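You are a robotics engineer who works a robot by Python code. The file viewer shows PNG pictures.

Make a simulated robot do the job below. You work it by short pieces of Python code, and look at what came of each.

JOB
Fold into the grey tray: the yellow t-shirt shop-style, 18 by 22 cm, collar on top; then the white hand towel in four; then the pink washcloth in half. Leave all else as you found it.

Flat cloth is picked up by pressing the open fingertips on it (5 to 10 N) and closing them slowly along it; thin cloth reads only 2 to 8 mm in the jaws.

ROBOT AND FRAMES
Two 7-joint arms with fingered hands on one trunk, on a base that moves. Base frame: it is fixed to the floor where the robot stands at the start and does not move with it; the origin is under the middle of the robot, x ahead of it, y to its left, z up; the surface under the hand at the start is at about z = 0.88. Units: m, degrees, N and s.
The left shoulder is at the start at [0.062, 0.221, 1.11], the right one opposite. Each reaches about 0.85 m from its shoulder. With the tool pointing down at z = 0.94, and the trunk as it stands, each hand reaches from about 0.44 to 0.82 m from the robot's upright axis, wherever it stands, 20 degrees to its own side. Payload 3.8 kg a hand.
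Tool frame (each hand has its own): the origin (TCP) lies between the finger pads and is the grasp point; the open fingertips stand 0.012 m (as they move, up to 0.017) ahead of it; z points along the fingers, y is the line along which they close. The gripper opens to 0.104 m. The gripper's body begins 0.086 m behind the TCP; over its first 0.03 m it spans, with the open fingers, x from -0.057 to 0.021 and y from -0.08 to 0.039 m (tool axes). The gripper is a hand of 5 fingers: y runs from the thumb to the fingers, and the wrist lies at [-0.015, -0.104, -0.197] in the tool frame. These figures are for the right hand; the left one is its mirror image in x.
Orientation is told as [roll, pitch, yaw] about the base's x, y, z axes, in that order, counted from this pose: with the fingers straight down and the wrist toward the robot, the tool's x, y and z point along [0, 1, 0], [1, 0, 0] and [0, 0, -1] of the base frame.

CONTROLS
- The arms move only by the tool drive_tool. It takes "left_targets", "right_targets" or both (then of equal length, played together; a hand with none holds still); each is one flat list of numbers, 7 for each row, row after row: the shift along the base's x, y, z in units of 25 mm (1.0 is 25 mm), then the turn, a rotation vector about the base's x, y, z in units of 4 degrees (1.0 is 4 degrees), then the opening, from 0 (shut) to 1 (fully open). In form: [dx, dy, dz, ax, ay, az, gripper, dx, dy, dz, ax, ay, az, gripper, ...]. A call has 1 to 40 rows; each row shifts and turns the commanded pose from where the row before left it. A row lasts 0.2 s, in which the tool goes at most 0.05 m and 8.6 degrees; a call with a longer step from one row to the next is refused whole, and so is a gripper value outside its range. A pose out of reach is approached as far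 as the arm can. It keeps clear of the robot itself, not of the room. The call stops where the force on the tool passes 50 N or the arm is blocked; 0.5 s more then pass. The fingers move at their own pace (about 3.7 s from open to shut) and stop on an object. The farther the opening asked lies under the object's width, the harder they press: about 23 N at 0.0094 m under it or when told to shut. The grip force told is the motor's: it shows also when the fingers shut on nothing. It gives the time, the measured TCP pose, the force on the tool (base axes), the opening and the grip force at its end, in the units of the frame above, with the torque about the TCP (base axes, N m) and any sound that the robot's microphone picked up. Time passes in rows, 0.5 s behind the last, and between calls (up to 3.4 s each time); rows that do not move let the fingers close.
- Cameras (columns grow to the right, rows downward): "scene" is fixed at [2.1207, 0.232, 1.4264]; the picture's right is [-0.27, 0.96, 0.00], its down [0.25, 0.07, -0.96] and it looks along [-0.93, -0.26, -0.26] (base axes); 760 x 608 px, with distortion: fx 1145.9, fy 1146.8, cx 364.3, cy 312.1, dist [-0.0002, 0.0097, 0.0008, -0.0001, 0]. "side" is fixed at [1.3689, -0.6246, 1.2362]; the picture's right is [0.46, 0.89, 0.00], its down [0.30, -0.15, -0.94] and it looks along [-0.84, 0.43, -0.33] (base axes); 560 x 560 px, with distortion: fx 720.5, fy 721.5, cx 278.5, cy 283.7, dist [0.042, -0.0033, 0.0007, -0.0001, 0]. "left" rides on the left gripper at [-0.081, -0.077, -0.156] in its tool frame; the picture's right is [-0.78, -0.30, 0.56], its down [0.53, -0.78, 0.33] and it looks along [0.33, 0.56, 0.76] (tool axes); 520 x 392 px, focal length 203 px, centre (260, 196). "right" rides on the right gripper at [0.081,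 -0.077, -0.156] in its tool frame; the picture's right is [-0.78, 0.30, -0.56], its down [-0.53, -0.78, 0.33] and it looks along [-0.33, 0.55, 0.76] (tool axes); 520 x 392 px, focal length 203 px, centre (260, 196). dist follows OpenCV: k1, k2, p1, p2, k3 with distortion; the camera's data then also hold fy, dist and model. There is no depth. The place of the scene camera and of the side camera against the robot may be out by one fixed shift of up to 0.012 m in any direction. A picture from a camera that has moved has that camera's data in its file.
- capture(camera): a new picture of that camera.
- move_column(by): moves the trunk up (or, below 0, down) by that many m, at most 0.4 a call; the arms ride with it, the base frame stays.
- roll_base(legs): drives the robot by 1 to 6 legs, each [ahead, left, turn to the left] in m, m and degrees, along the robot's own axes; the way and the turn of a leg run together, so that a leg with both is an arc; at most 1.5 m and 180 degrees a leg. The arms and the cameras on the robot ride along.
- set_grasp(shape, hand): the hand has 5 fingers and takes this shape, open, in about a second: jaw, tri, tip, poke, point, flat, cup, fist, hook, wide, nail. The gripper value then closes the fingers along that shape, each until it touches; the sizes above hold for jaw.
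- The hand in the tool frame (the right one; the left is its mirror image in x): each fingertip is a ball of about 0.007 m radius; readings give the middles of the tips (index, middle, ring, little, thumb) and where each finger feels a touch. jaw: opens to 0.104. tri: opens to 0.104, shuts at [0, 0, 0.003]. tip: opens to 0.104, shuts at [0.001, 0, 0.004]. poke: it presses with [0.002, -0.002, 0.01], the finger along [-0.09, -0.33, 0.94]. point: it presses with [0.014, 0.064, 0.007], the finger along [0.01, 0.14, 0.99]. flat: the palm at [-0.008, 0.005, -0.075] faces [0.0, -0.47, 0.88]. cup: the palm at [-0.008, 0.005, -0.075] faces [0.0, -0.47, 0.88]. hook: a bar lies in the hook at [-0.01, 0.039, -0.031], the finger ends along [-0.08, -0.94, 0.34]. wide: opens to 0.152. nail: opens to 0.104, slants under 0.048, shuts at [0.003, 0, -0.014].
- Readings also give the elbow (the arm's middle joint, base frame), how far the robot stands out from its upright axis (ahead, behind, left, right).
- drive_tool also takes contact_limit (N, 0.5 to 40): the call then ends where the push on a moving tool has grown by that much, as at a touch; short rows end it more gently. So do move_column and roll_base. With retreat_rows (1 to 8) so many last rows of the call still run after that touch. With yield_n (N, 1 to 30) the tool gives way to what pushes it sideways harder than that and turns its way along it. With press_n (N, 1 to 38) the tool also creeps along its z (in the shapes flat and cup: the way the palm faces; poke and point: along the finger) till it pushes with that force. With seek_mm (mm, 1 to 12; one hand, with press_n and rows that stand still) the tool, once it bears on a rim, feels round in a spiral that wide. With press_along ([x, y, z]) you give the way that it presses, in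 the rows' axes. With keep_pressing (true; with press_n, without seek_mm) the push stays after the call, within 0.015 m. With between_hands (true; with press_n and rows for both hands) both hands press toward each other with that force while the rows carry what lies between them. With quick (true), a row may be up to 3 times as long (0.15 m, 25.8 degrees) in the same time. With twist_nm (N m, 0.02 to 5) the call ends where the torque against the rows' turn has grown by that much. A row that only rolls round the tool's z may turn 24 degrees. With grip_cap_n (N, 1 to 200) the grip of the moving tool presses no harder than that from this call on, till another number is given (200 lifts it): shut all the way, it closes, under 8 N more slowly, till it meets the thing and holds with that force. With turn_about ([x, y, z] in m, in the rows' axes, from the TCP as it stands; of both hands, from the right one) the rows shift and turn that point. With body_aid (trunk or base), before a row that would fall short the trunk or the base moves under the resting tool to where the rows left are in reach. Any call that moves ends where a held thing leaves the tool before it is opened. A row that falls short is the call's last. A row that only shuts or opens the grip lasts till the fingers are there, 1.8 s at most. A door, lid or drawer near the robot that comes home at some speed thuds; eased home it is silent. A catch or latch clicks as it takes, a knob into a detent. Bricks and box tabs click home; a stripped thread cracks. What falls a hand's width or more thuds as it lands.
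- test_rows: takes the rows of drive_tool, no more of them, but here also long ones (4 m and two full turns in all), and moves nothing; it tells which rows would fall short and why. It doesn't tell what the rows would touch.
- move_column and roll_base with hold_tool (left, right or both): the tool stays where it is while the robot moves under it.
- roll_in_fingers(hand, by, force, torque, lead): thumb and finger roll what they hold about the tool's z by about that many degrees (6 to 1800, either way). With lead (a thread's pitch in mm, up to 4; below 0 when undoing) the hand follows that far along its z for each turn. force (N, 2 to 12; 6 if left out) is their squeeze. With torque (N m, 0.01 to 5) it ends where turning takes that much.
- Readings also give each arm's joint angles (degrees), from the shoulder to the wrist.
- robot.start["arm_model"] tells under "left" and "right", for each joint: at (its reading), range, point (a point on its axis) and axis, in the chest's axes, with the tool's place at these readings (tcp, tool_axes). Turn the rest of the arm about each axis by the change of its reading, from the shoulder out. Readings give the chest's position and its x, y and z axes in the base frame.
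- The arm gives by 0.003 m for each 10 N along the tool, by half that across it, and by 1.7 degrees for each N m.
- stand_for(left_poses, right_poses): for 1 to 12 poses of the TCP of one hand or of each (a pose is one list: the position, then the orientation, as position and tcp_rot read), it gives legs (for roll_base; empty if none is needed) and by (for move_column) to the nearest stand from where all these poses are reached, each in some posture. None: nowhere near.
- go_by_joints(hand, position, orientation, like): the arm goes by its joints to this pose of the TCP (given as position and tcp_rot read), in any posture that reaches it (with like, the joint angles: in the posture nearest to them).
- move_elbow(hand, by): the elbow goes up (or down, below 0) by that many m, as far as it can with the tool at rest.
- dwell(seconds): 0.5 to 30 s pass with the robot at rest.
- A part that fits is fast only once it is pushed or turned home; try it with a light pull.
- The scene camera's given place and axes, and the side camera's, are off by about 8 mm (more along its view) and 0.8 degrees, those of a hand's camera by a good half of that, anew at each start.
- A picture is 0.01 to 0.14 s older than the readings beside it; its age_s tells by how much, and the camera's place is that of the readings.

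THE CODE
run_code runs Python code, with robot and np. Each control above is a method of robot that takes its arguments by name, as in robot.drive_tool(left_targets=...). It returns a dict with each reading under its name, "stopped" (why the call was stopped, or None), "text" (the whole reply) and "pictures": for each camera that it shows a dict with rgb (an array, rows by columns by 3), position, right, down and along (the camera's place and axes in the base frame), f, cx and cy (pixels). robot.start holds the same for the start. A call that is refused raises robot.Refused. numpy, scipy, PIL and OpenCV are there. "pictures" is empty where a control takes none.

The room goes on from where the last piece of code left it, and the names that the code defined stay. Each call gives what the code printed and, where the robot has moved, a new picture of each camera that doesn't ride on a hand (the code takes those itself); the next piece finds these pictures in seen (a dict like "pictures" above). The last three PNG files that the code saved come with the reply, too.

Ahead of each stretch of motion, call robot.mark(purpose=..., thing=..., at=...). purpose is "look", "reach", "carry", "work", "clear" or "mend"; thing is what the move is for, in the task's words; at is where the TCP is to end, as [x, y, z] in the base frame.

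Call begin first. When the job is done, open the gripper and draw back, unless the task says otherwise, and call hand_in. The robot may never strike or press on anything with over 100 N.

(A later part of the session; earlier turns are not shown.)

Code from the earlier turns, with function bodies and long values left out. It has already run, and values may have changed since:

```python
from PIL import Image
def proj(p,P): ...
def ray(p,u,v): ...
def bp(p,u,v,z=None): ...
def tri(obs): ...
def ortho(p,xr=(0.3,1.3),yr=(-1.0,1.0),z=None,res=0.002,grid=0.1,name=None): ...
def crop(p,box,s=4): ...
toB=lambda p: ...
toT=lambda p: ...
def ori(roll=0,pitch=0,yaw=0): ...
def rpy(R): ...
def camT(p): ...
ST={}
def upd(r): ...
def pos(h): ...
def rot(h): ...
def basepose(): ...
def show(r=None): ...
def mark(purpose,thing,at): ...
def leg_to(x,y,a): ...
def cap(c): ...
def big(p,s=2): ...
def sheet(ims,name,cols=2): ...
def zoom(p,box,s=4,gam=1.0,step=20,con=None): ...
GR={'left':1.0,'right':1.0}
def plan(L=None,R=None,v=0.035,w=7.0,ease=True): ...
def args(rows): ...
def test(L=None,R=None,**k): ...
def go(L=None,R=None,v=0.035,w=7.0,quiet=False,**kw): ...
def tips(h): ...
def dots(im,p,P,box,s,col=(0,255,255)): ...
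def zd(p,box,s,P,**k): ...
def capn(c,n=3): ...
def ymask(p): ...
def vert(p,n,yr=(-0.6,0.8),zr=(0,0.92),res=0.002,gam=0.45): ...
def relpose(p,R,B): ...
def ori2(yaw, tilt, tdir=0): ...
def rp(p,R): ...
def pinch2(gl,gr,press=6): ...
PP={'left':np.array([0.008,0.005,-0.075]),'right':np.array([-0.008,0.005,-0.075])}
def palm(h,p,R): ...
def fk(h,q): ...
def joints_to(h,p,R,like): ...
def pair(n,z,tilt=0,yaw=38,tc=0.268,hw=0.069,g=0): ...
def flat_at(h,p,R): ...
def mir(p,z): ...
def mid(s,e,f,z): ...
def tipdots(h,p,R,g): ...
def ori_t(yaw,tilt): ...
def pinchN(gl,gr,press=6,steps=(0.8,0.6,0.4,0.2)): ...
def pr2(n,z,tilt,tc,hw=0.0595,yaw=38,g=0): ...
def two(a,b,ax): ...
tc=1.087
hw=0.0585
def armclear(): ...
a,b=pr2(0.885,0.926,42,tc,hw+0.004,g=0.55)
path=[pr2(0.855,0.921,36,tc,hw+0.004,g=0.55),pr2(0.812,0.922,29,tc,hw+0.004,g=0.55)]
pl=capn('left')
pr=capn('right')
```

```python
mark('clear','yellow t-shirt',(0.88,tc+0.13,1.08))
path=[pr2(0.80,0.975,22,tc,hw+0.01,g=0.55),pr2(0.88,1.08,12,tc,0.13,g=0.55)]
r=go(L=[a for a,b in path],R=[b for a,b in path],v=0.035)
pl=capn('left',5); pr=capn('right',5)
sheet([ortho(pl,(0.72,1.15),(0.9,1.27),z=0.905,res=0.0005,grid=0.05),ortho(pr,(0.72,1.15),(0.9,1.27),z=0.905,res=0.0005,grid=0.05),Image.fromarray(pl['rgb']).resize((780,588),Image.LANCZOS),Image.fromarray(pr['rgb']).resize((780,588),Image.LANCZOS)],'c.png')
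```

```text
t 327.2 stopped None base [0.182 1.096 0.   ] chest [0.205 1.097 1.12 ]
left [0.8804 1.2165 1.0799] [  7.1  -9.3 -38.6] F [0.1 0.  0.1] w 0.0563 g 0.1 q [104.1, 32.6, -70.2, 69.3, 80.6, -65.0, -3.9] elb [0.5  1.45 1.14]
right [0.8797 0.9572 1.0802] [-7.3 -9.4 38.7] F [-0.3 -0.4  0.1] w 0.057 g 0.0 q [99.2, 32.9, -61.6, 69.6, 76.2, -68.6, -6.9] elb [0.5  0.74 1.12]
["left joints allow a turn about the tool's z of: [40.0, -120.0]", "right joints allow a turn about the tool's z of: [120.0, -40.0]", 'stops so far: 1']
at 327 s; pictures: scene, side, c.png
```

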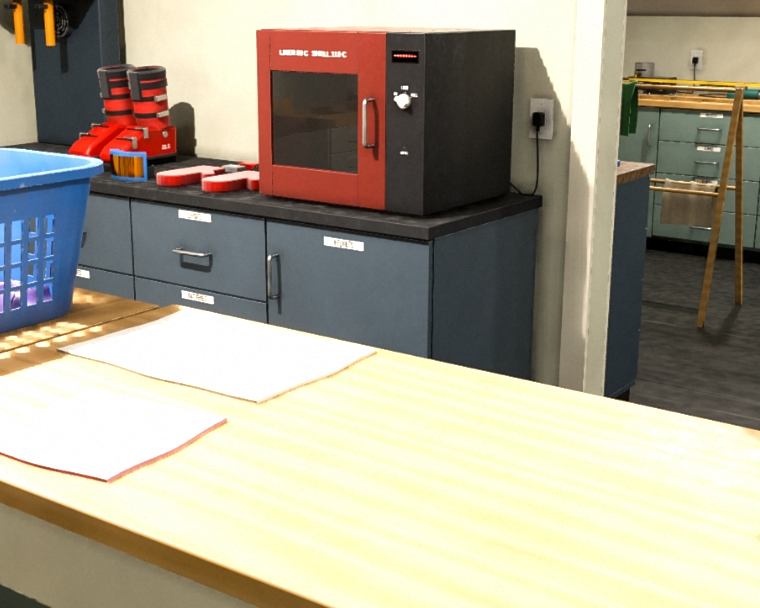

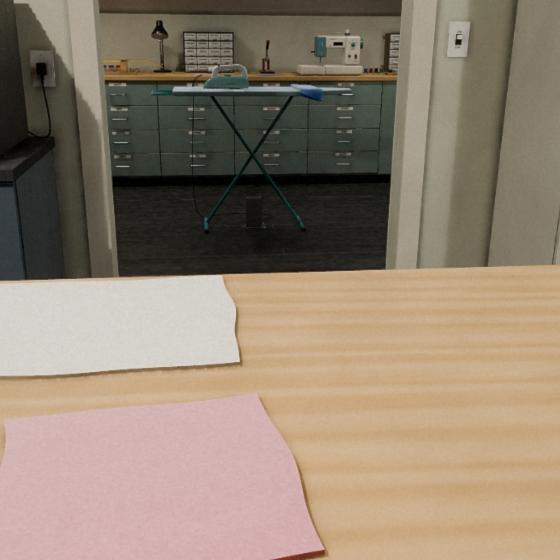

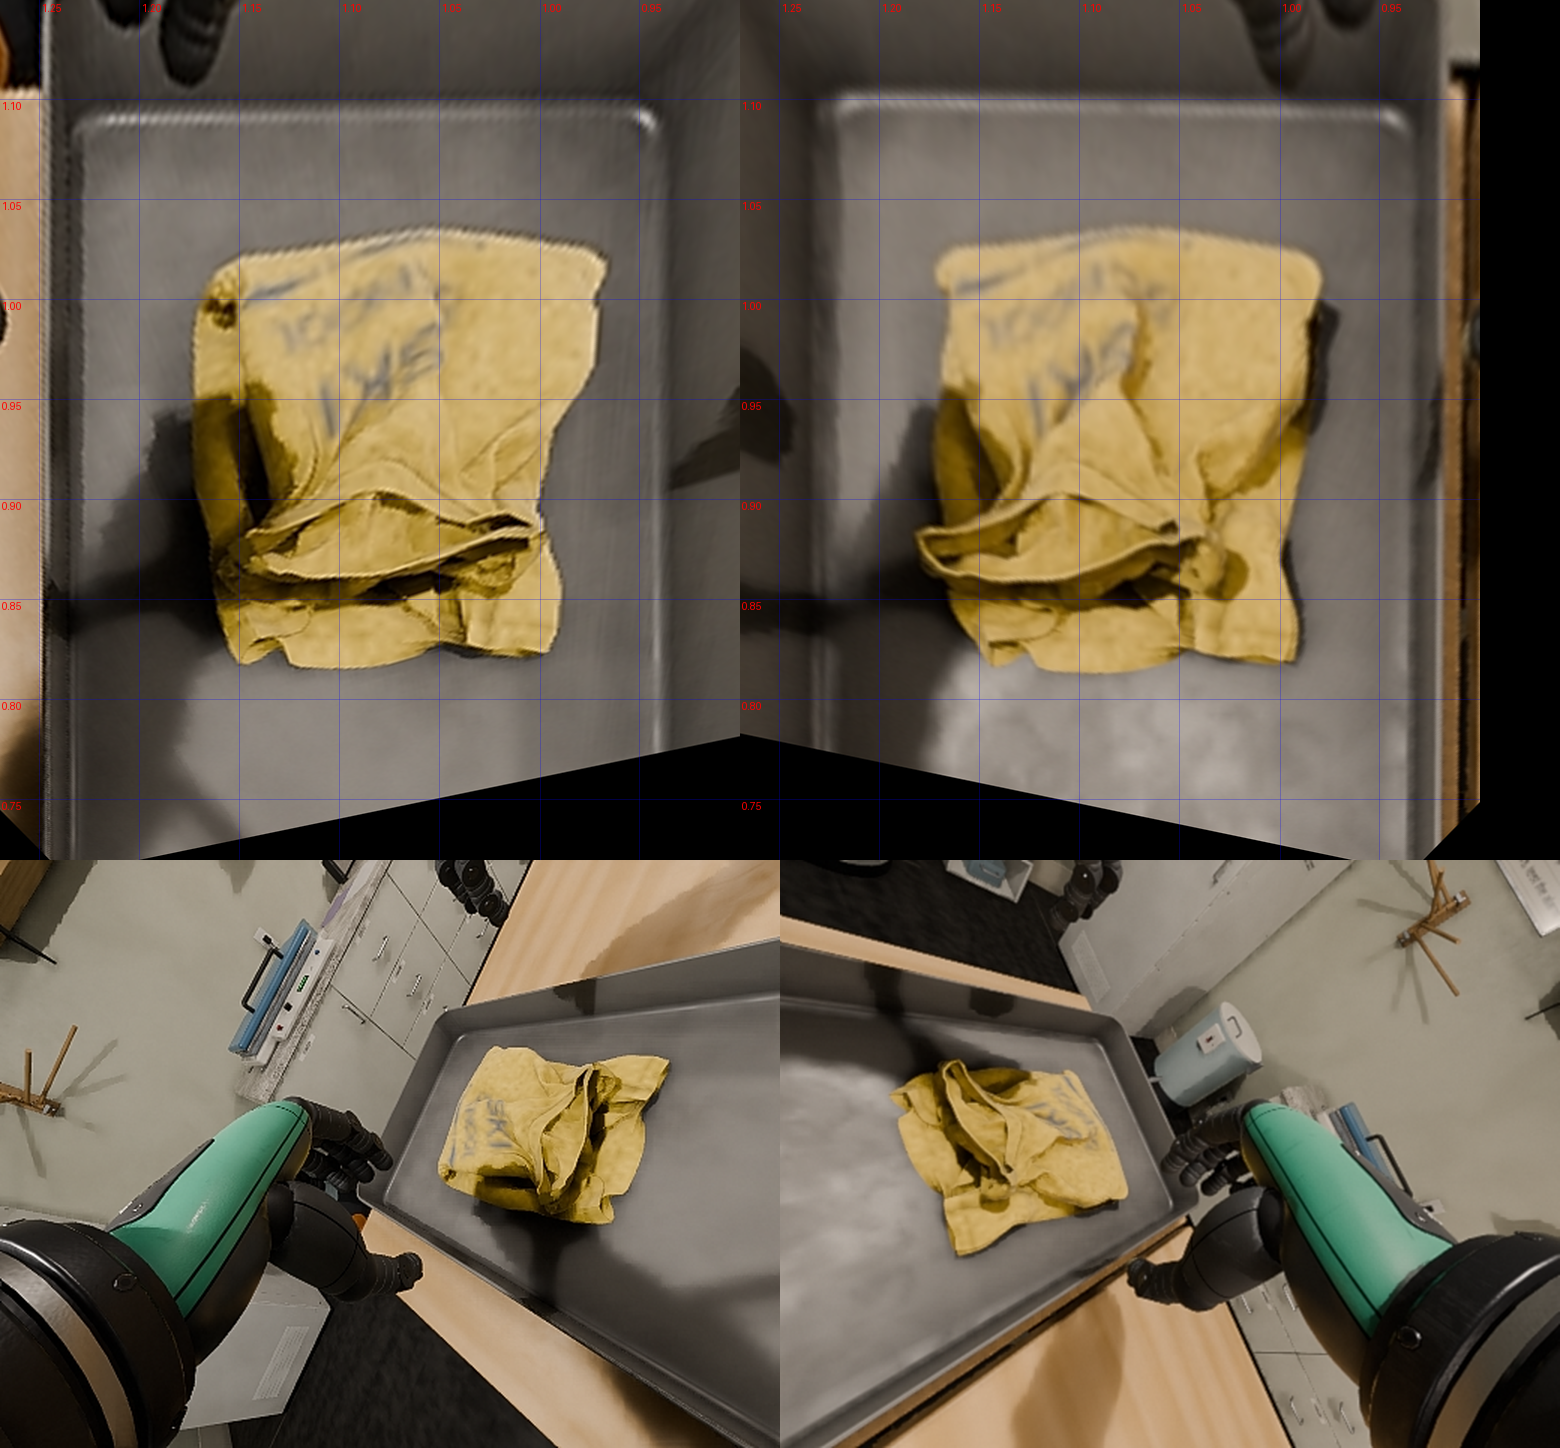

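```python
V1=(pl,pr)
sheet([zoom(pl,(280,110,460,260),5.5,gam=0.8),zoom(pr,(60,120,240,275),5.5,gam=0.8)],'c.png')
```

```text
at 327 s; pictures: c.png
```

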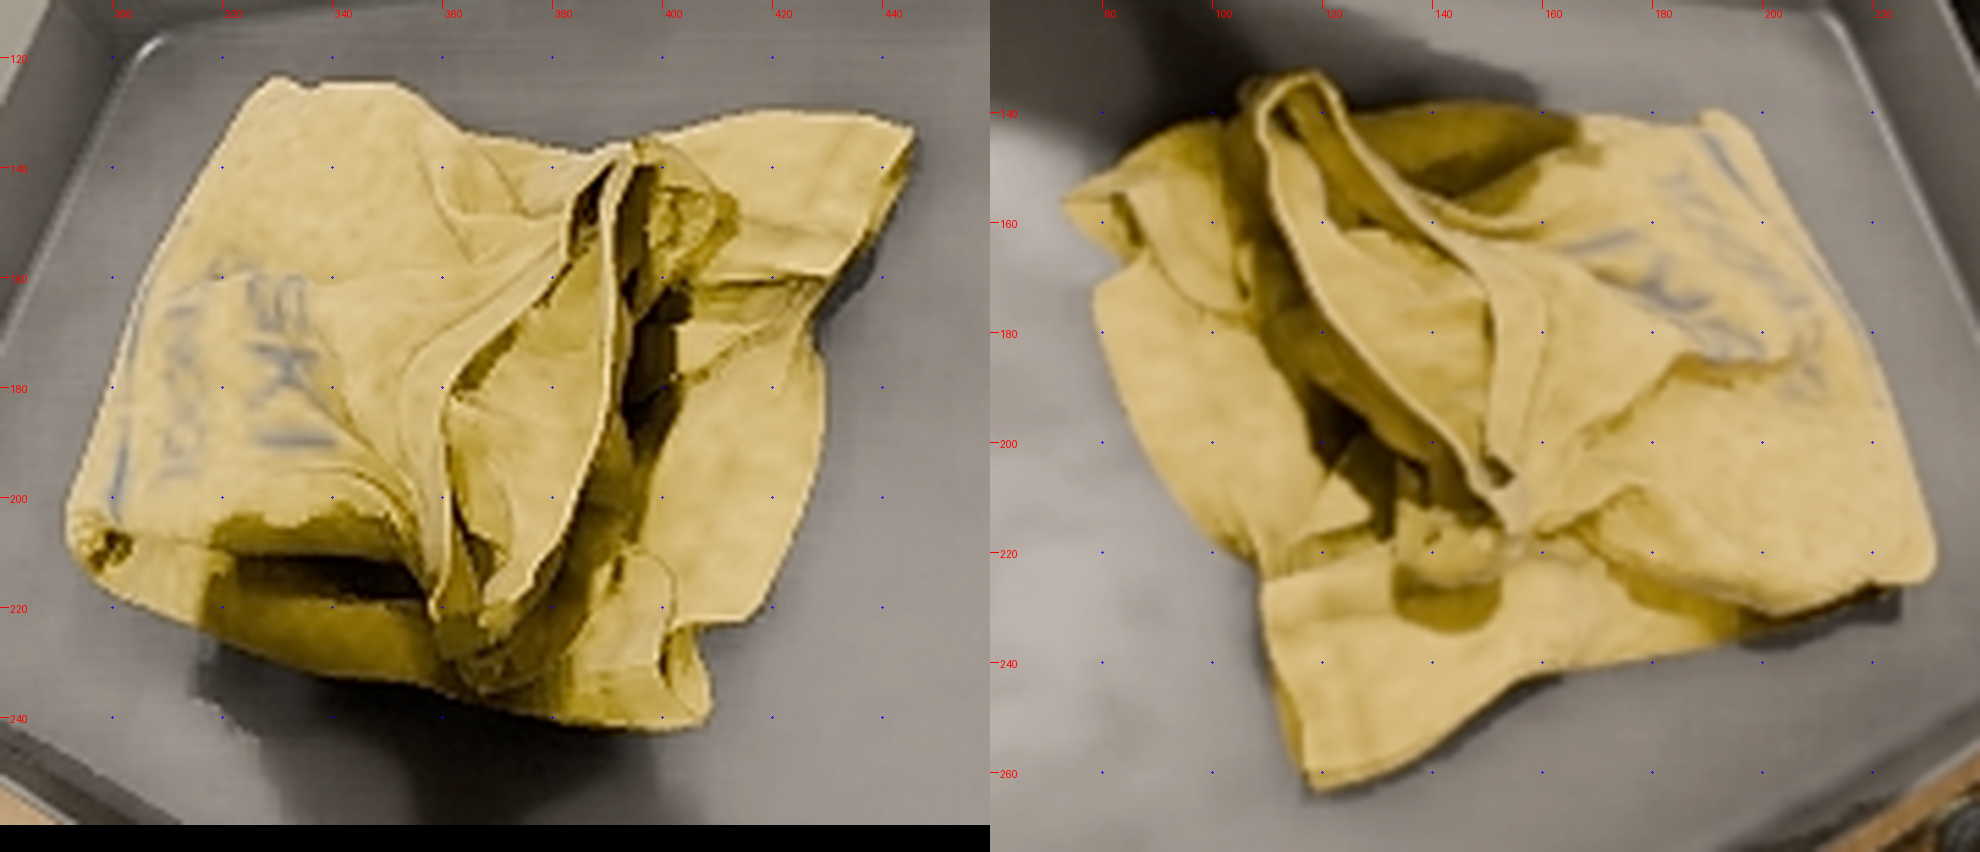

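```python
for nm,a,b in [('neckL',(363,226),(114,134)),('neckR',(391,137),(153,211)),('frontneck',(361,183),(150,172)),('shR',(412,149),(135,222)),('shL',(367,235),(106,137)),('hemR',(445,133),(118,263)),('hemL',(407,240),(73,156)),('foldL',(293,207),(192,141)),('foldR',(329,124),(230,223)),('print I',(333,190),(170,164)),('backneck',(390,180),(128,183))]:
    X,e=tri([(pl,)+a,(pr,)+b]); print(nm,X.round(3),round(e[0],4))
```

```text
neckL [0.86  1.156 0.939] 0.0004
neckR [0.862 1.035 0.956] 0.0019
frontneck [0.888 1.097 0.935] 0.0003
shR [0.847 1.034 0.926] 0.0004
shL [0.857 1.163 0.921] 0.0005
hemR [0.823 0.994 0.902] 0.0026
hemL [0.82  1.148 0.898] 0.0007
foldL [1.002 1.16  0.918] 0.0007
foldR [1.001 0.982 0.923] 0.0013
print I [0.932 1.112 0.924] 0.0003
backneck [0.854 1.085 0.934] 0.0006
at 327 s; pictures: none, as the robot has not moved
```

```python
nl=np.array([0.859,1.152,0.935]); nr=np.array([0.860,1.038,0.948]); RL=ori_t(-38,3); RR=ori_t(38,3)
Lw=[(nl+[0,0.01,0.05],RL,0.3),(nl,RL,0.3,3),(None,None,0.3,1)]; Rw=[(nr+[0,-0.01,0.05],RR,0.3),(nr,RR,0.3,3),(None,None,0.3,1)]
t_=test(L=Lw+[((0.79,1.133,0.95),RL,0),((0.795,1.133,0.92),RL,0)],R=Rw+[((0.79,1.016,0.95),RR,0),((0.795,1.016,0.92),RR,0)])
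mark('reach','yellow t-shirt',nl)
if 'every row' in t_['text']:
    r=go(L=Lw,R=Rw,v=0.035)
    pl=capn('left'); pr=capn('right')
    sheet([zoom(pl,(180,70,440,330),3.6,gam=0.6),zoom(pr,(80,70,340,330),3.6,gam=0.6)],'c.png')
```

```text
12 rows: every row is in reach
left fingertips at the last pose, as now bent (base frame): [[1.157, 0.748, 0.918], [1.171, 0.757, 0.918], [1.185, 0.766, 0.922], [1.198, 0.772, 0.934], [1.124, 0.813, 0.915]]
right fingertips at the last pose, as now bent (base frame): [[1.135, 0.688, 0.917], [1.139, 0.671, 0.917], [1.144, 0.656, 0.921], [1.151, 0.642, 0.934], [1.067, 0.66, 0.914]]
t 329.3 stopped None base [0.182 1.096 0.   ] chest [0.205 1.097 1.12 ]
left [0.8584 1.1526 0.9351] [  0.2  -3.4 -37.8] F [-0.1 -0.6  0.3] w 0.0318 g 0.0 q [92.8, 28.4, -75.6, 71.8, 76.8, -57.9, 5.0] elb [0.51 1.43 1.09]
right [0.8597 1.0375 0.9482] [-0.4 -3.2 37.8] F [-0.2 -0.2  0.2] w 0.0318 g 0.1 q [89.7, 26.6, -67.7, 70.8, 72.6, -62.9, 2.9] elb [0.51 0.77 1.07]
["left joints allow a turn about the tool's z of: [50.0, -110.0]", "right joints allow a turn about the tool's z of: [110.0, -50.0]", 'stops so far: 1']
at 329 s; pictures: scene, side, c.png
```

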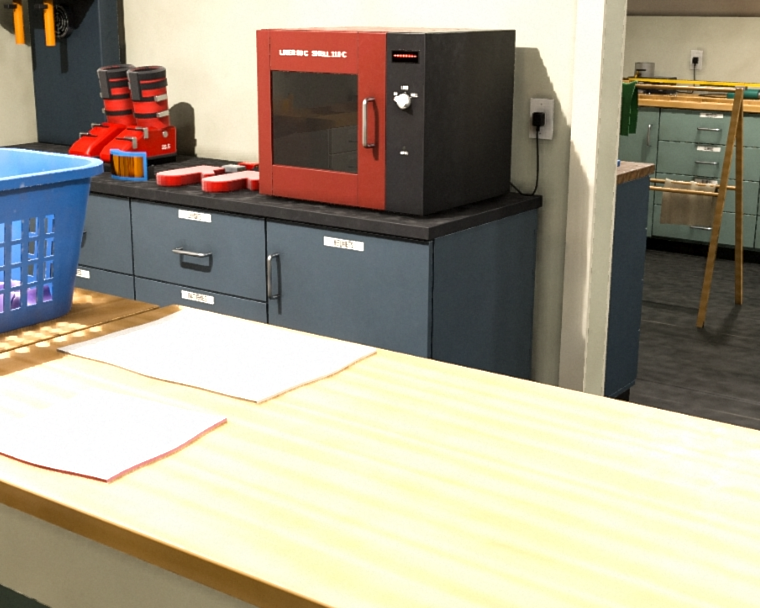

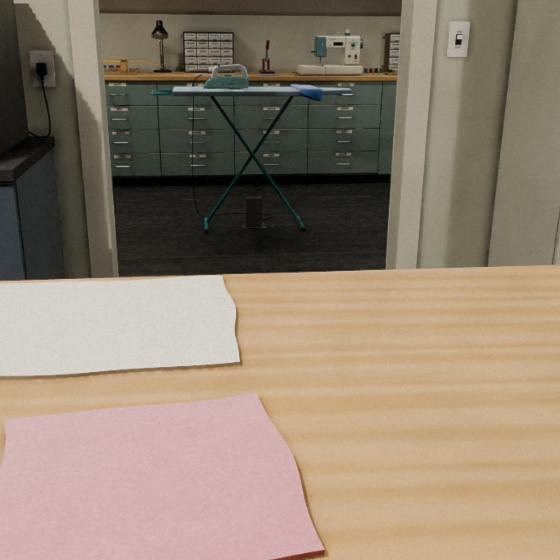

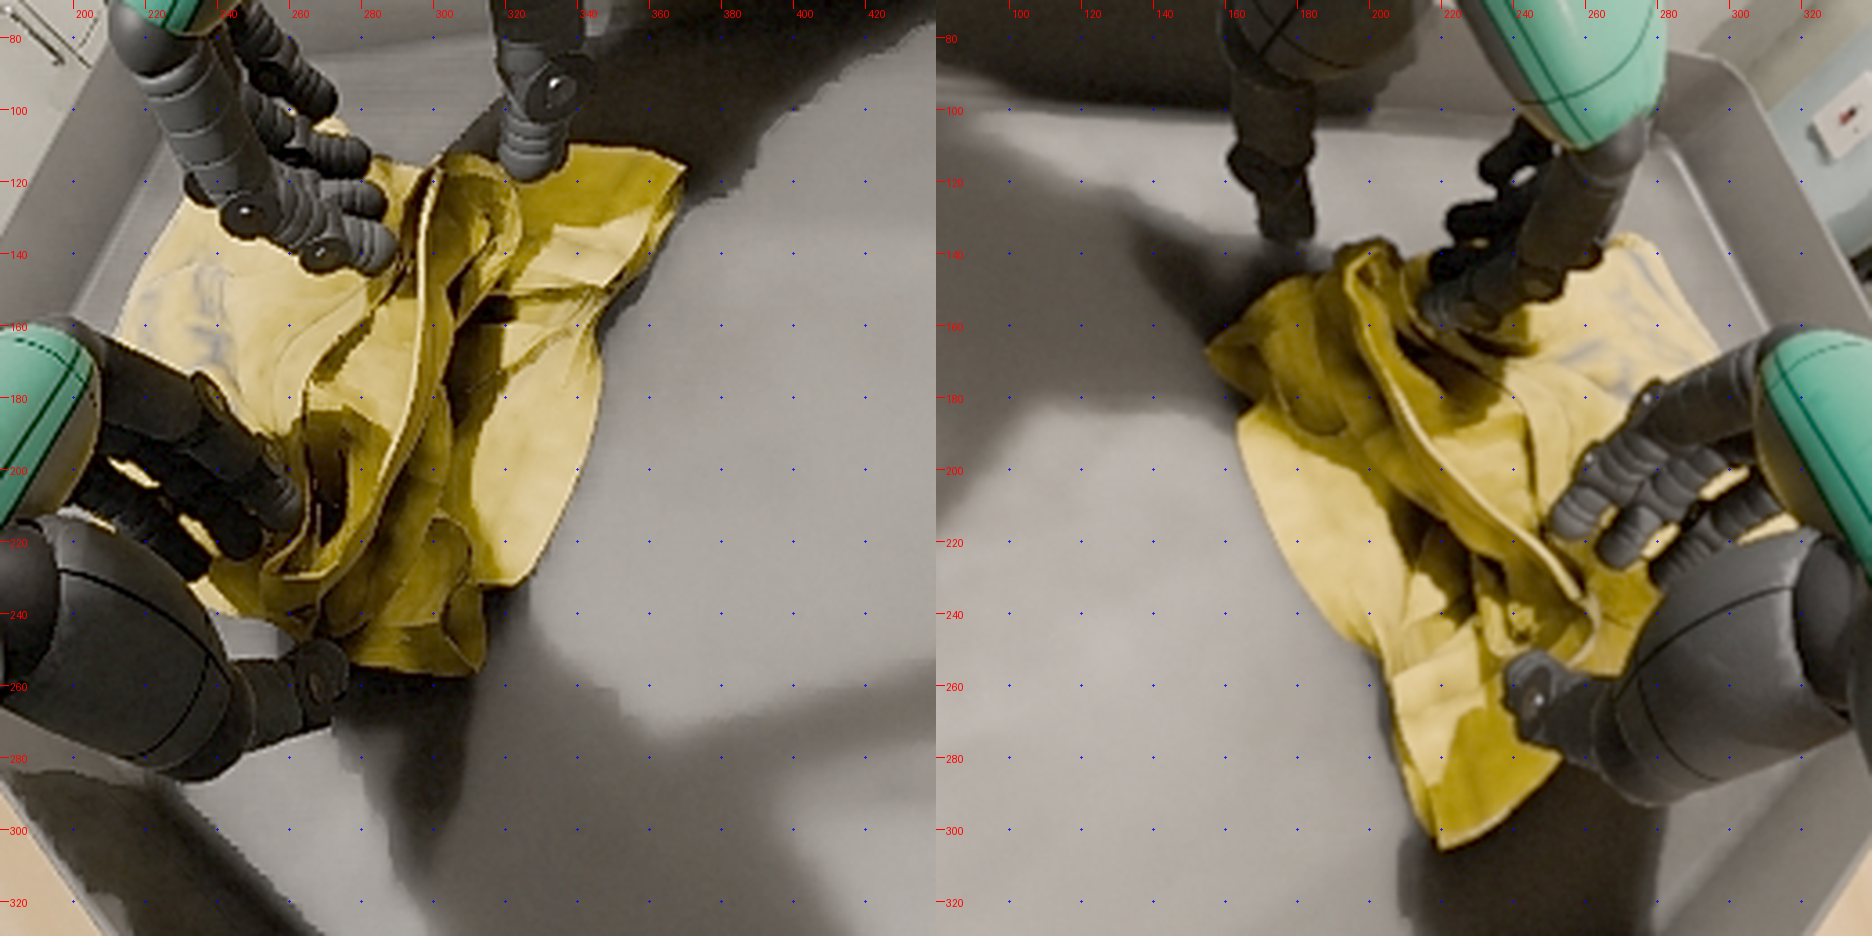

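```python
r=go(L=[(None,None,0.15,1),(None,None,0,1),(None,None,0,1)],R=[(None,None,0.15,1),(None,None,0,1),(None,None,0,1)],quiet=True)
print(ST['left_width'],ST['right_width'])
mark('work','yellow t-shirt',(0.805,1.134,0.925))
r=go(L=[((0.85,1.146,0.975),ori_t(-38,8),0),((0.812,1.134,0.968),ori_t(-38,14),0)],R=[((0.85,1.031,0.98),ori_t(38,8),0),((0.812,1.019,0.97),ori_t(38,14),0)],v=0.012)
pl=capn('left'); pr=capn('right')
sheet([zoom(pl,(180,70,440,330),3.6,gam=0.6),zoom(pr,(80,70,340,330),3.6,gam=0.6)],'c.png')
for p in (pl,pr): print(proj(p,np.array([[0.823,0.994,0.902],[0.82,1.148,0.898]])).round(0))
```

```text
['left_mean force: [-0.22, -0.53, 0.42]', 'right_mean force: [-0.1, -0.07, 0.2]', "left joints allow a turn about the tool's z of: [50.0, -110.0]", "right joints allow a turn about the tool's z of: [110.0, -50.0]", 'stops so far: 1']
0.0032 0.0
t 334.3 stopped None base [0.182 1.096 0.   ] chest [0.205 1.097 1.12 ]
left [0.8129 1.1342 0.9677] [  0.  -13.8 -38. ] F [ 0.1 -1.   0.8] w 0.0032 g 22.8 q [91.2, 39.0, -74.6, 93.9, 68.0, -51.3, 19.7] elb [0.49 1.48 1.08]
right [0.8123 1.0188 0.9703] [ -0.  -13.8  38. ] F [ 0.   0.2 -0.2] w 0.0 g 23.3 q [83.8, 42.6, -64.3, 95.1, 69.2, -55.0, 12.0] elb [0.47 0.7  1.06]
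["left joints allow a turn about the tool's z of: [90.0, -150.0]", "right joints allow a turn about the tool's z of: [170.0, -100.0]", 'stops so far: 1']
[[342. 156.]
 [286. 266.]]
[[237. 274.]
 [175. 168.]]
at 334 s; pictures: scene, side, c.png
```

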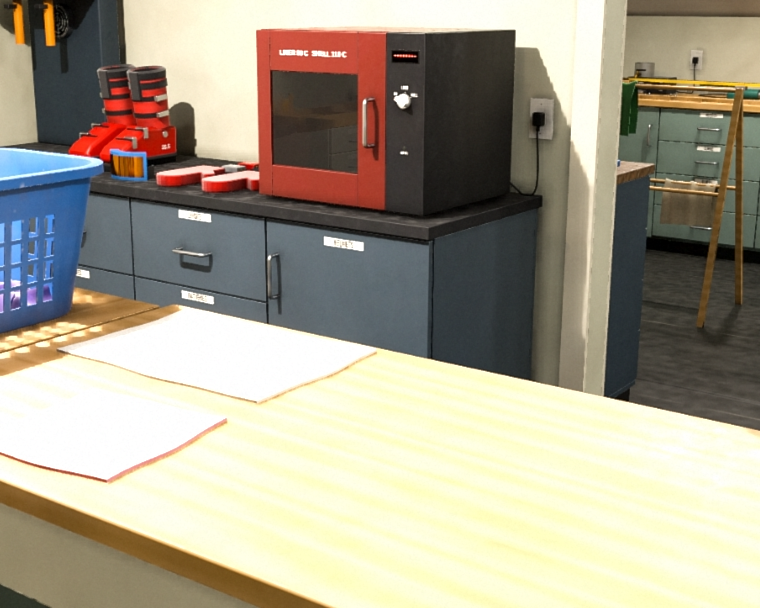

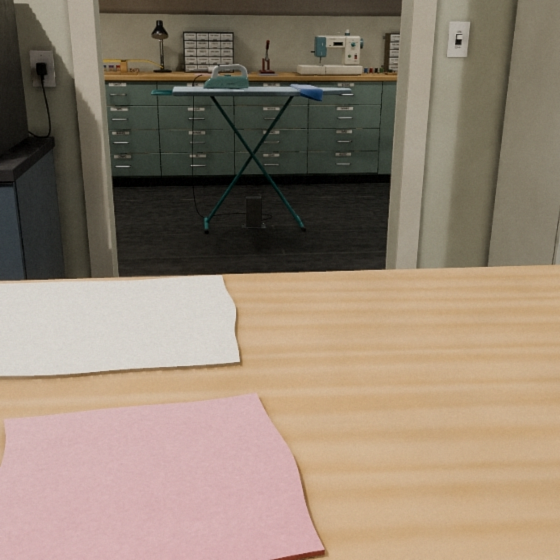

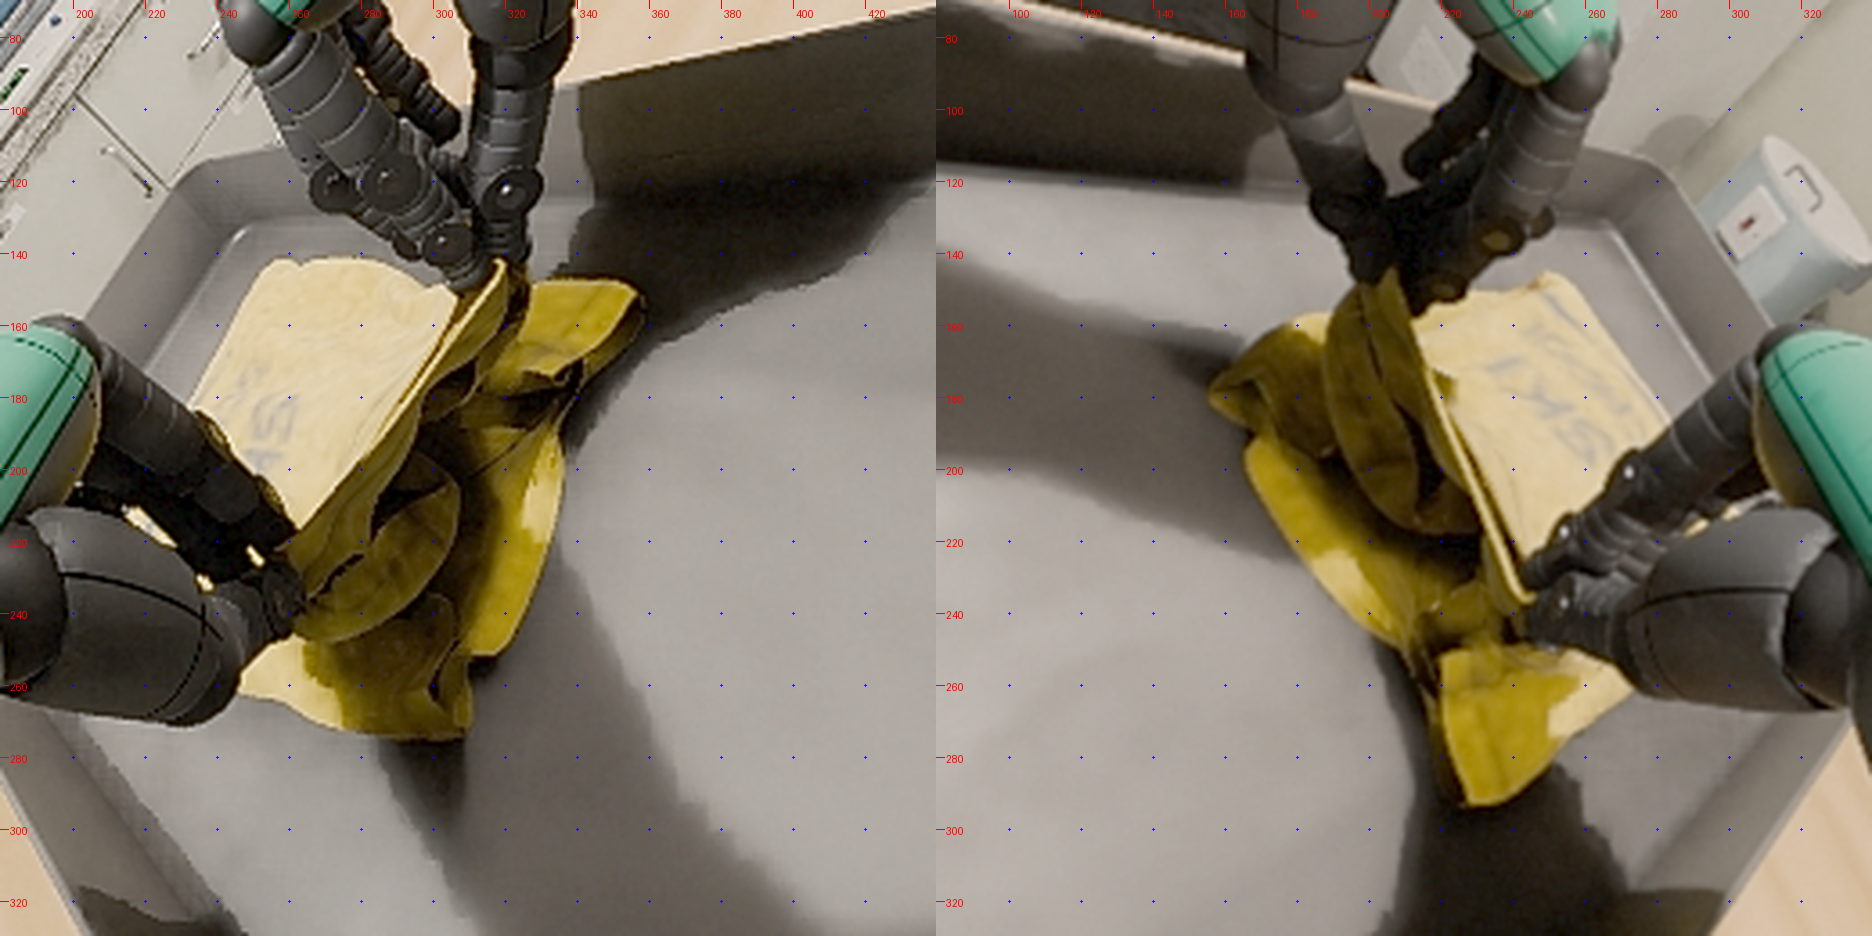

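```python
print(tri([(pl,358,152),(pr,227,293)]),tri([(pl,310,273),(pr,155,179)]))
print(bp(pl,254,142,0.92),bp(pr,250,145,0.92), bp(pl,233,178,0.92), bp(pr,283,185,0.92))
```

```text
(array([0.8054, 0.9836, 0.8973]), [0.002207650113651993, 0.0022076501136517584]) (array([0.7946, 1.1407, 0.8887]), [0.0003097720729535421, 0.000309772072953673])
[1.0042 0.9868 0.92  ] [0.9689 1.1656 0.92  ] [0.9954 1.07   0.92  ] [0.9897 1.0744 0.92  ]
at 334 s; pictures: none, as the robot has not moved
```

```python
RL=ori_t(-38,18); RR=ori_t(38,18)
r=go(L=[((0.802,1.128,0.945),RL,0),((0.798,1.126,0.922),RL,0)],R=[((0.802,1.013,0.945),RR,0),((0.798,1.011,0.922),RR,0)],v=0.012,quiet=True)
mark('clear','yellow t-shirt',(0.76,1.14,0.97))
r=go(L=[(None,None,0.15,1),((0.791,1.129,0.924),RL,0.4,2),(None,None,0.4,1),((0.765,1.132,0.93),RL,0.4,2),((0.755,1.135,0.975),RL,0.4,2)],
     R=[(None,None,0.15,1),((0.791,1.008,0.924),RR,0.4,2),(None,None,0.4,1),((0.765,1.005,0.93),RR,0.4,2),((0.755,1.002,0.975),RR,0.4,2)])
pl=capn('left'); pr=capn('right')
sheet([zoom(pl,(180,70,440,330),3.6,gam=0.6),zoom(pr,(80,70,340,330),3.6,gam=0.6)],'c.png')
```

```text
["left joints allow a turn about the tool's z of: [120.0, -170.0]", "right joints allow a turn about the tool's z of: [170.0, -160.0]", 'stops so far: 1']
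t 339.2 stopped None base [0.182 1.096 0.   ] chest [0.205 1.097 1.119]
left [0.755  1.1356 0.975 ] [  0.  -18.4 -38.4] F [-0.6 -1.2 -0.3] w 0.0399 g 0.0 q [88.0, 48.4, -73.0, 111.4, 60.1, -49.8, 30.3] elb [0.46 1.52 1.08]
right [0.7555 1.0017 0.9745] [ -0.3 -18.3  38.5] F [-0.2 -0.2 -0.2] w 0.0406 g 0.1 q [78.3, 54.9, -61.5, 112.6, 65.9, -50.7, 18.8] elb [0.42 0.65 1.05]
["left joints allow a turn about the tool's z of: [180.0, -150.0]", "right joints allow a turn about the tool's z of: [150.0, -180.0]", 'stops so far: 1']
at 339 s; pictures: scene, side, c.png
```

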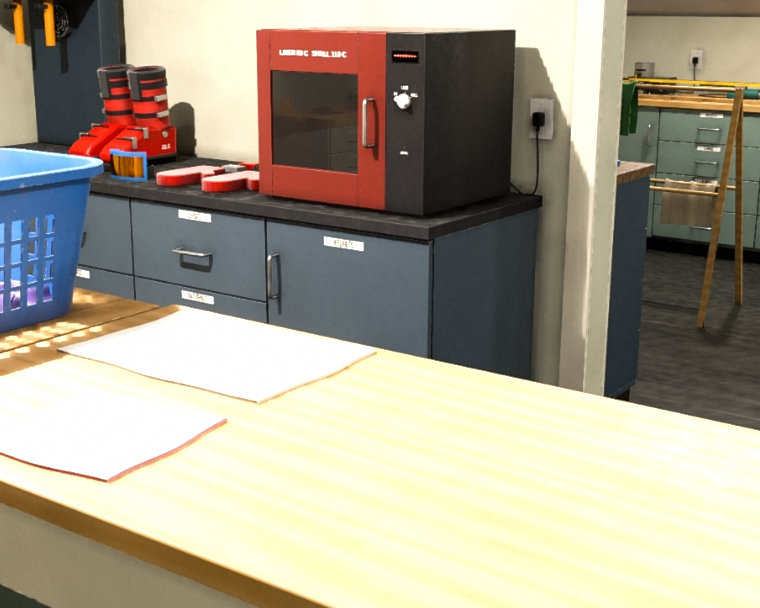

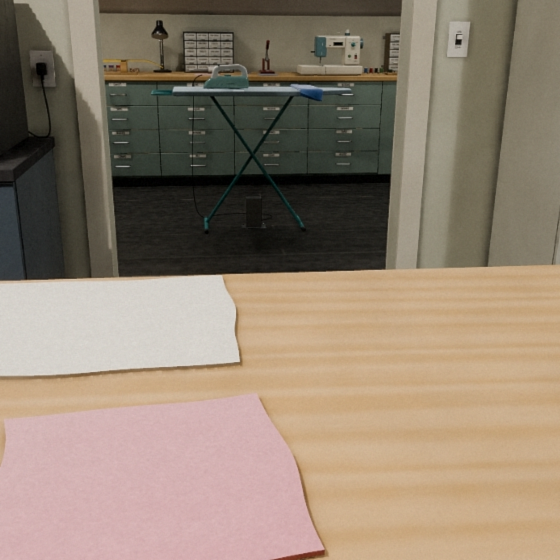

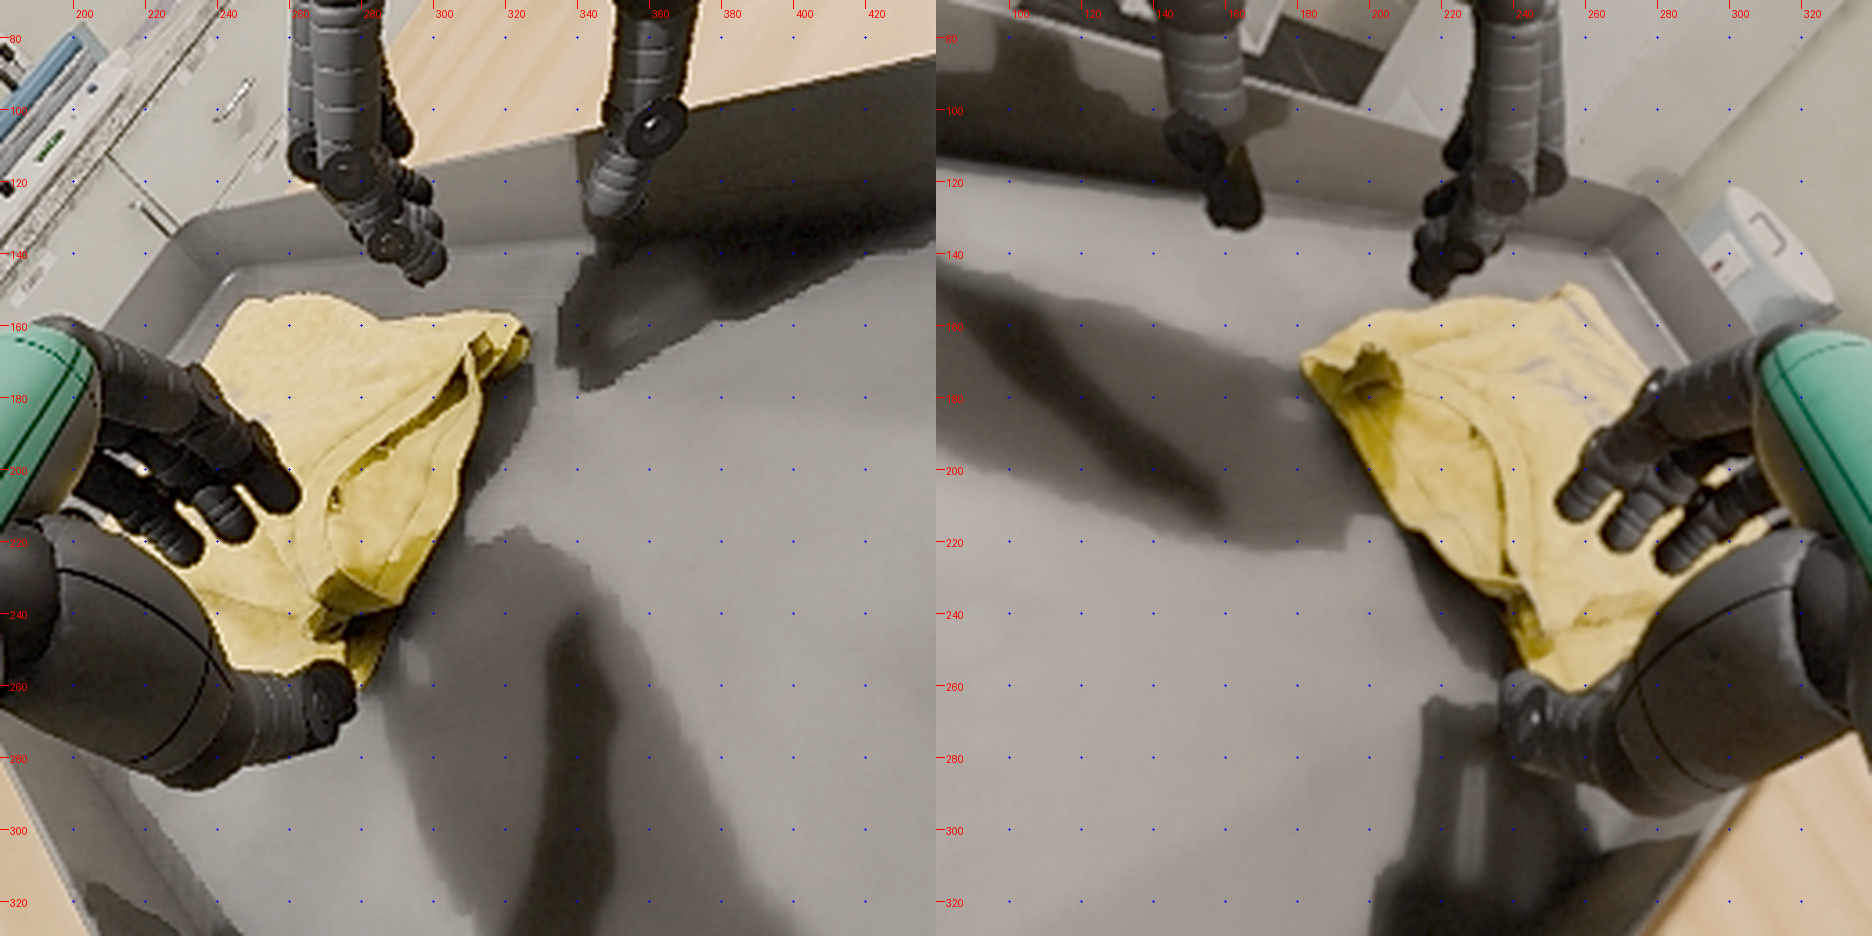

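```python
mark('work','yellow t-shirt',(0.88,1.06,0.84))
Rp=ori(0,-23,-12); c=palm('left',(0.85,1.078,1.0),Rp)
r=go(L=[((0.80,1.13,1.02),ori(0,-20,-25),1.0)],R=[((0.84,0.93,1.08),ori_t(45,8),0.4)],v=0.035,quiet=True)
pr=capn('right',5)
upd(robot.set_grasp(shape='flat',hand='left')); GR['left']=1.0
t_=test(L=[(c,Rp,1),(c-[0,0,0.095],Rp,1),(c+[0.07,0.01,-0.095],Rp,1)])
pl=capn('left',5)
sheet([ortho(pl,(0.72,1.15),(0.9,1.27),z=0.905,res=0.0005,grid=0.05),ortho(pr,(0.72,1.15),(0.9,1.27),z=0.905,res=0.0005,grid=0.05)],'c.png')
```

```text
["left joints allow a turn about the tool's z of: [140.0, -160.0]", "right joints allow a turn about the tool's z of: [140.0, -40.0]", 'stops so far: 1']
10 rows: every row is in reach
left fingertips at the last pose, as now bent (base frame): [[1.32, 0.624, 0.885], [1.34, 0.636, 0.887], [1.345, 0.659, 0.891], [1.335, 0.691, 0.888], [1.261, 0.619, 0.895]]
at 342 s; pictures: scene, side, c.png
```

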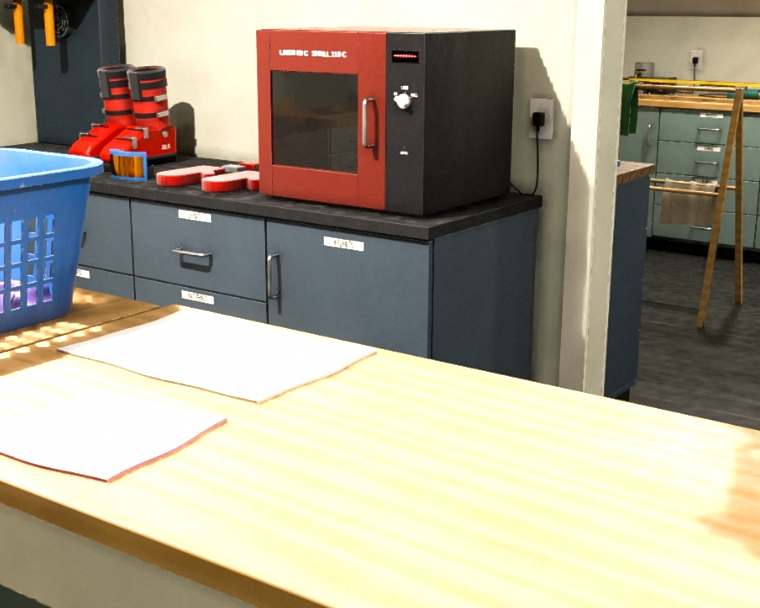

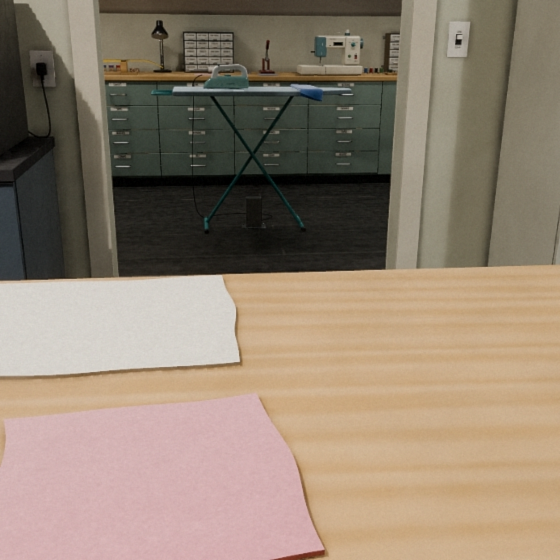

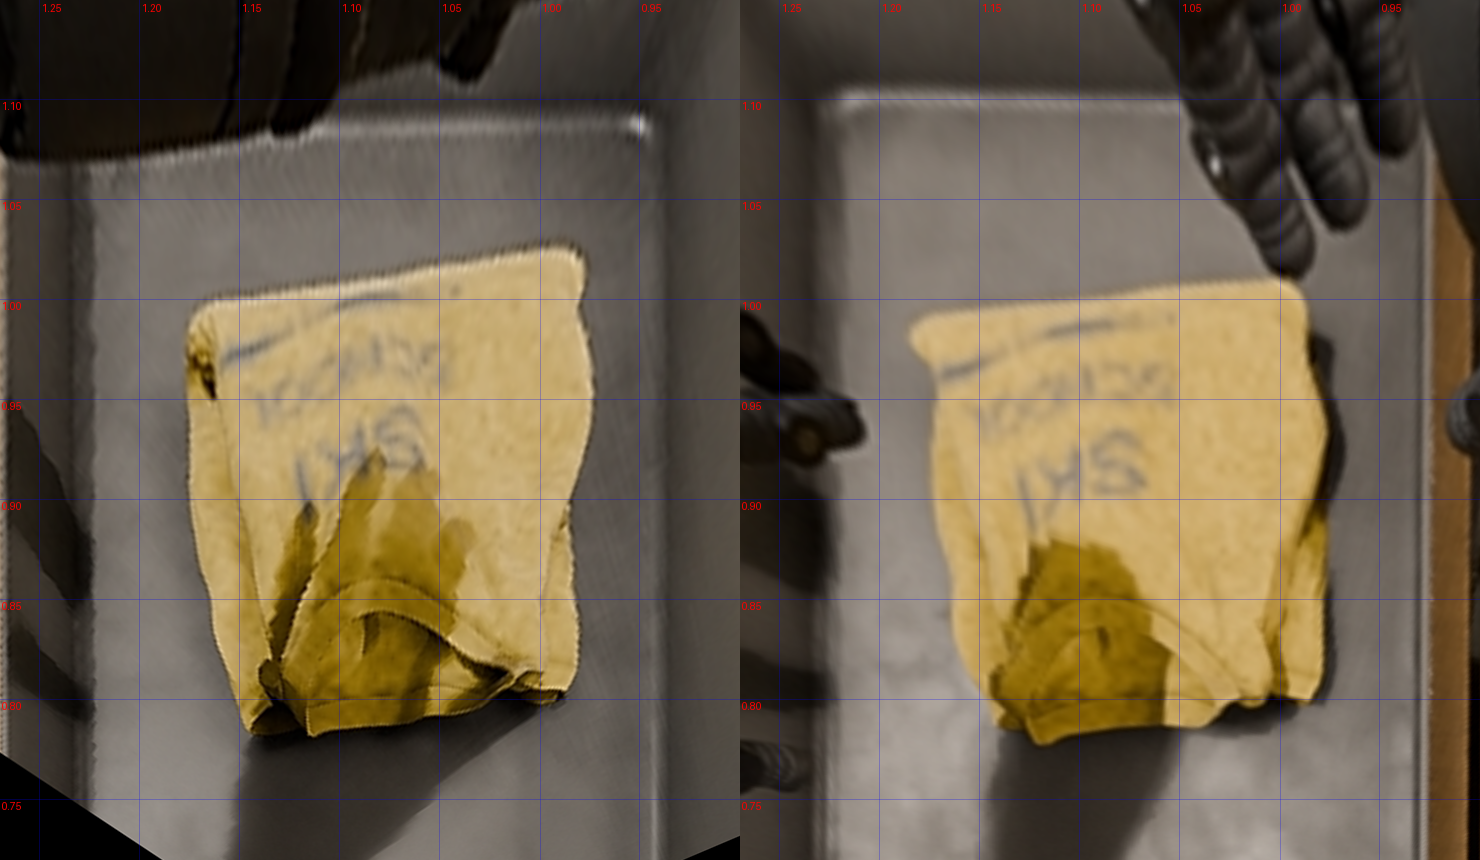

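```python
Rp=ori(0,-25,-8); c=palm('left',(0.845,1.082,0.945),Rp)
r=go(L=[(c+[0,0,0.04],Rp,1),(c,Rp,1,2)],v=0.035)
armclear(); print(tips('left').round(3))
```

```text
t 343.8 stopped None base [0.182 1.096 0.   ] chest [0.205 1.097 1.12 ]
left [0.871  1.0709 0.8739] [ -0.  -24.6  -8.1] F [-0.1 -1.1 -0.1] w 0.0 g 0.1 q [81.7, 19.1, -82.2, 81.6, 15.7, -57.8, 71.8] elb [0.52 1.39 1.03]
right [0.8405 0.9299 1.0804] [-0.1 -8.  44.9] F [-0.1 -0.3  0. ] w 0.0406 g 0.1 q [97.7, 39.2, -58.7, 71.8, 89.3, -73.7, -14.8] elb [0.49 0.71 1.12]
["left joints allow a turn about the tool's z of: [40.0, -90.0]", 'stops so far: 1']
('left', 'elbow', [0.517, 1.385, 1.026], 'wrist', [0.698, 1.111, 1.01], 'axis to rim', np.float64(0.072))
('right', 'elbow', [0.486, 0.711, 1.117], 'wrist', [0.758, 0.827, 1.261], 'axis to rim', np.float64(0.284))
[[0.945 1.049 0.932]
 [0.96  1.07  0.936]
 [0.953 1.093 0.936]
 [0.931 1.117 0.935]
 [0.896 1.026 0.94 ]]
at 344 s; pictures: scene, side
```

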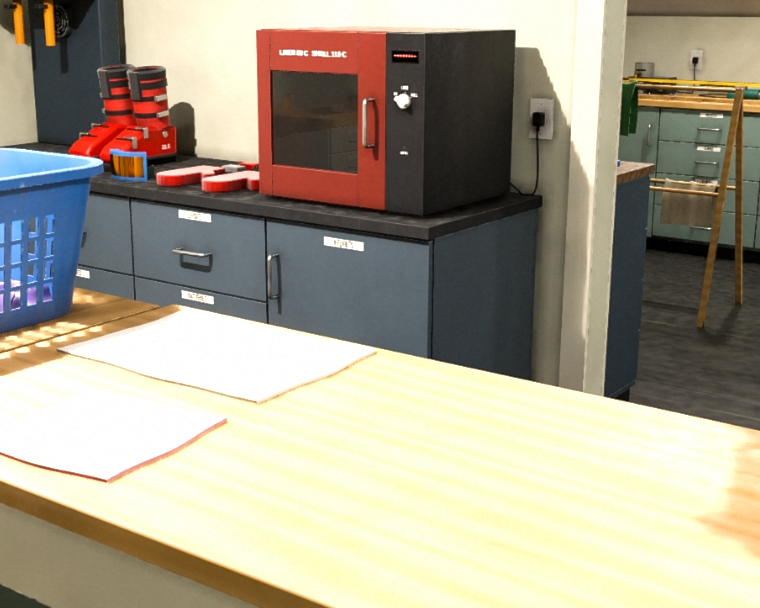

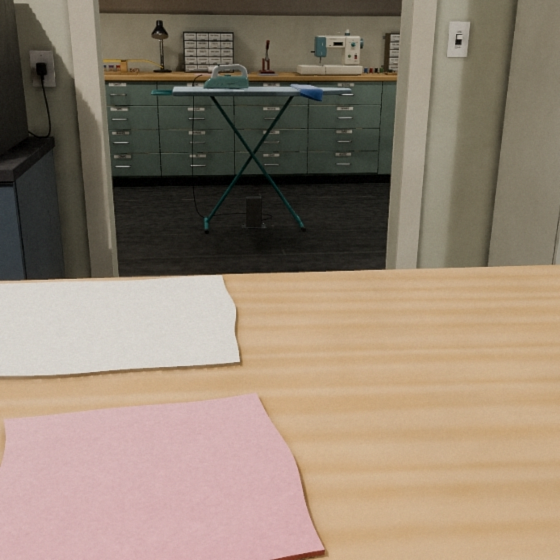

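```python
r=upd(robot.move_elbow(hand='left',by=0.11)); armclear(); print(ST['left_joint angles'])
e=toT(ST['left_elbow'])
if e[2]>1.09:
    r=go(L=[(c-[0,0,0.04],Rp,1)],v=0.005,contact_limit=6)
    armclear(); print(tips('left').round(3),(pos('left')+rot('left')@PP['left']).round(3))
    pr=capn('right',5)
    ortho(pr,(0.62,1.15),(0.9,1.27),z=0.9,res=0.0006,grid=0.05).save('c.png')
```

```text
('left', 'elbow', [0.533, 1.369, 1.132], 'wrist', [0.698, 1.111, 1.009], 'axis to rim', np.float64(0.101))
('right', 'elbow', [0.486, 0.71, 1.116], 'wrist', [0.759, 0.828, 1.261], 'axis to rim', np.float64(0.283))
[107.0, 15.3, -116.0, 81.9, 28.6, -49.4, 97.0]
t 347.7 stopped stopped in row 8 (left hand): the force on the tool changed by as much as was asked; the commanded pose now lies on the row's line, as far along as the tool got base [0.182 1.095 0.   ] chest [0.205 1.097 1.119]
left [0.8706 1.0705 0.8433] [  0.  -25.2  -7.6] F [-0.5 -0.4  1.7] w 0.0959 g 0.0 q [102.3, 14.4, -115.6, 79.6, 23.6, -49.9, 99.4] elb [0.54 1.36 1.11]
right [0.8401 0.93   1.0805] [-0.1 -8.  44.9] F [-0.1 -0.  -0.1] w 0.0406 g 0.1 q [97.8, 39.2, -58.6, 71.8, 89.3, -73.8, -14.8] elb [0.49 0.71 1.12]
["left joints allow a turn about the tool's z of: [110.0, -90.0]", 'stops so far: 1', "stopped in row 8 (left hand): the force on the tool changed by as much as was asked; the commanded pose now lies on the row's line, as far along as the tool got"]
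('left', 'elbow', [0.535, 1.365, 1.109], 'wrist', [0.696, 1.109, 0.977], 'axis to rim', np.float64(0.077))
('right', 'elbow', [0.486, 0.71, 1.116], 'wrist', [0.758, 0.828, 1.261], 'axis to rim', np.float64(0.284))
[[0.945 1.048 0.912]
 [0.959 1.07  0.907]
 [0.952 1.093 0.906]
 [0.93  1.119 0.913]
 [0.896 1.027 0.91 ]] [0.845 1.082 0.913]
at 348 s; pictures: scene, side, c.png
```

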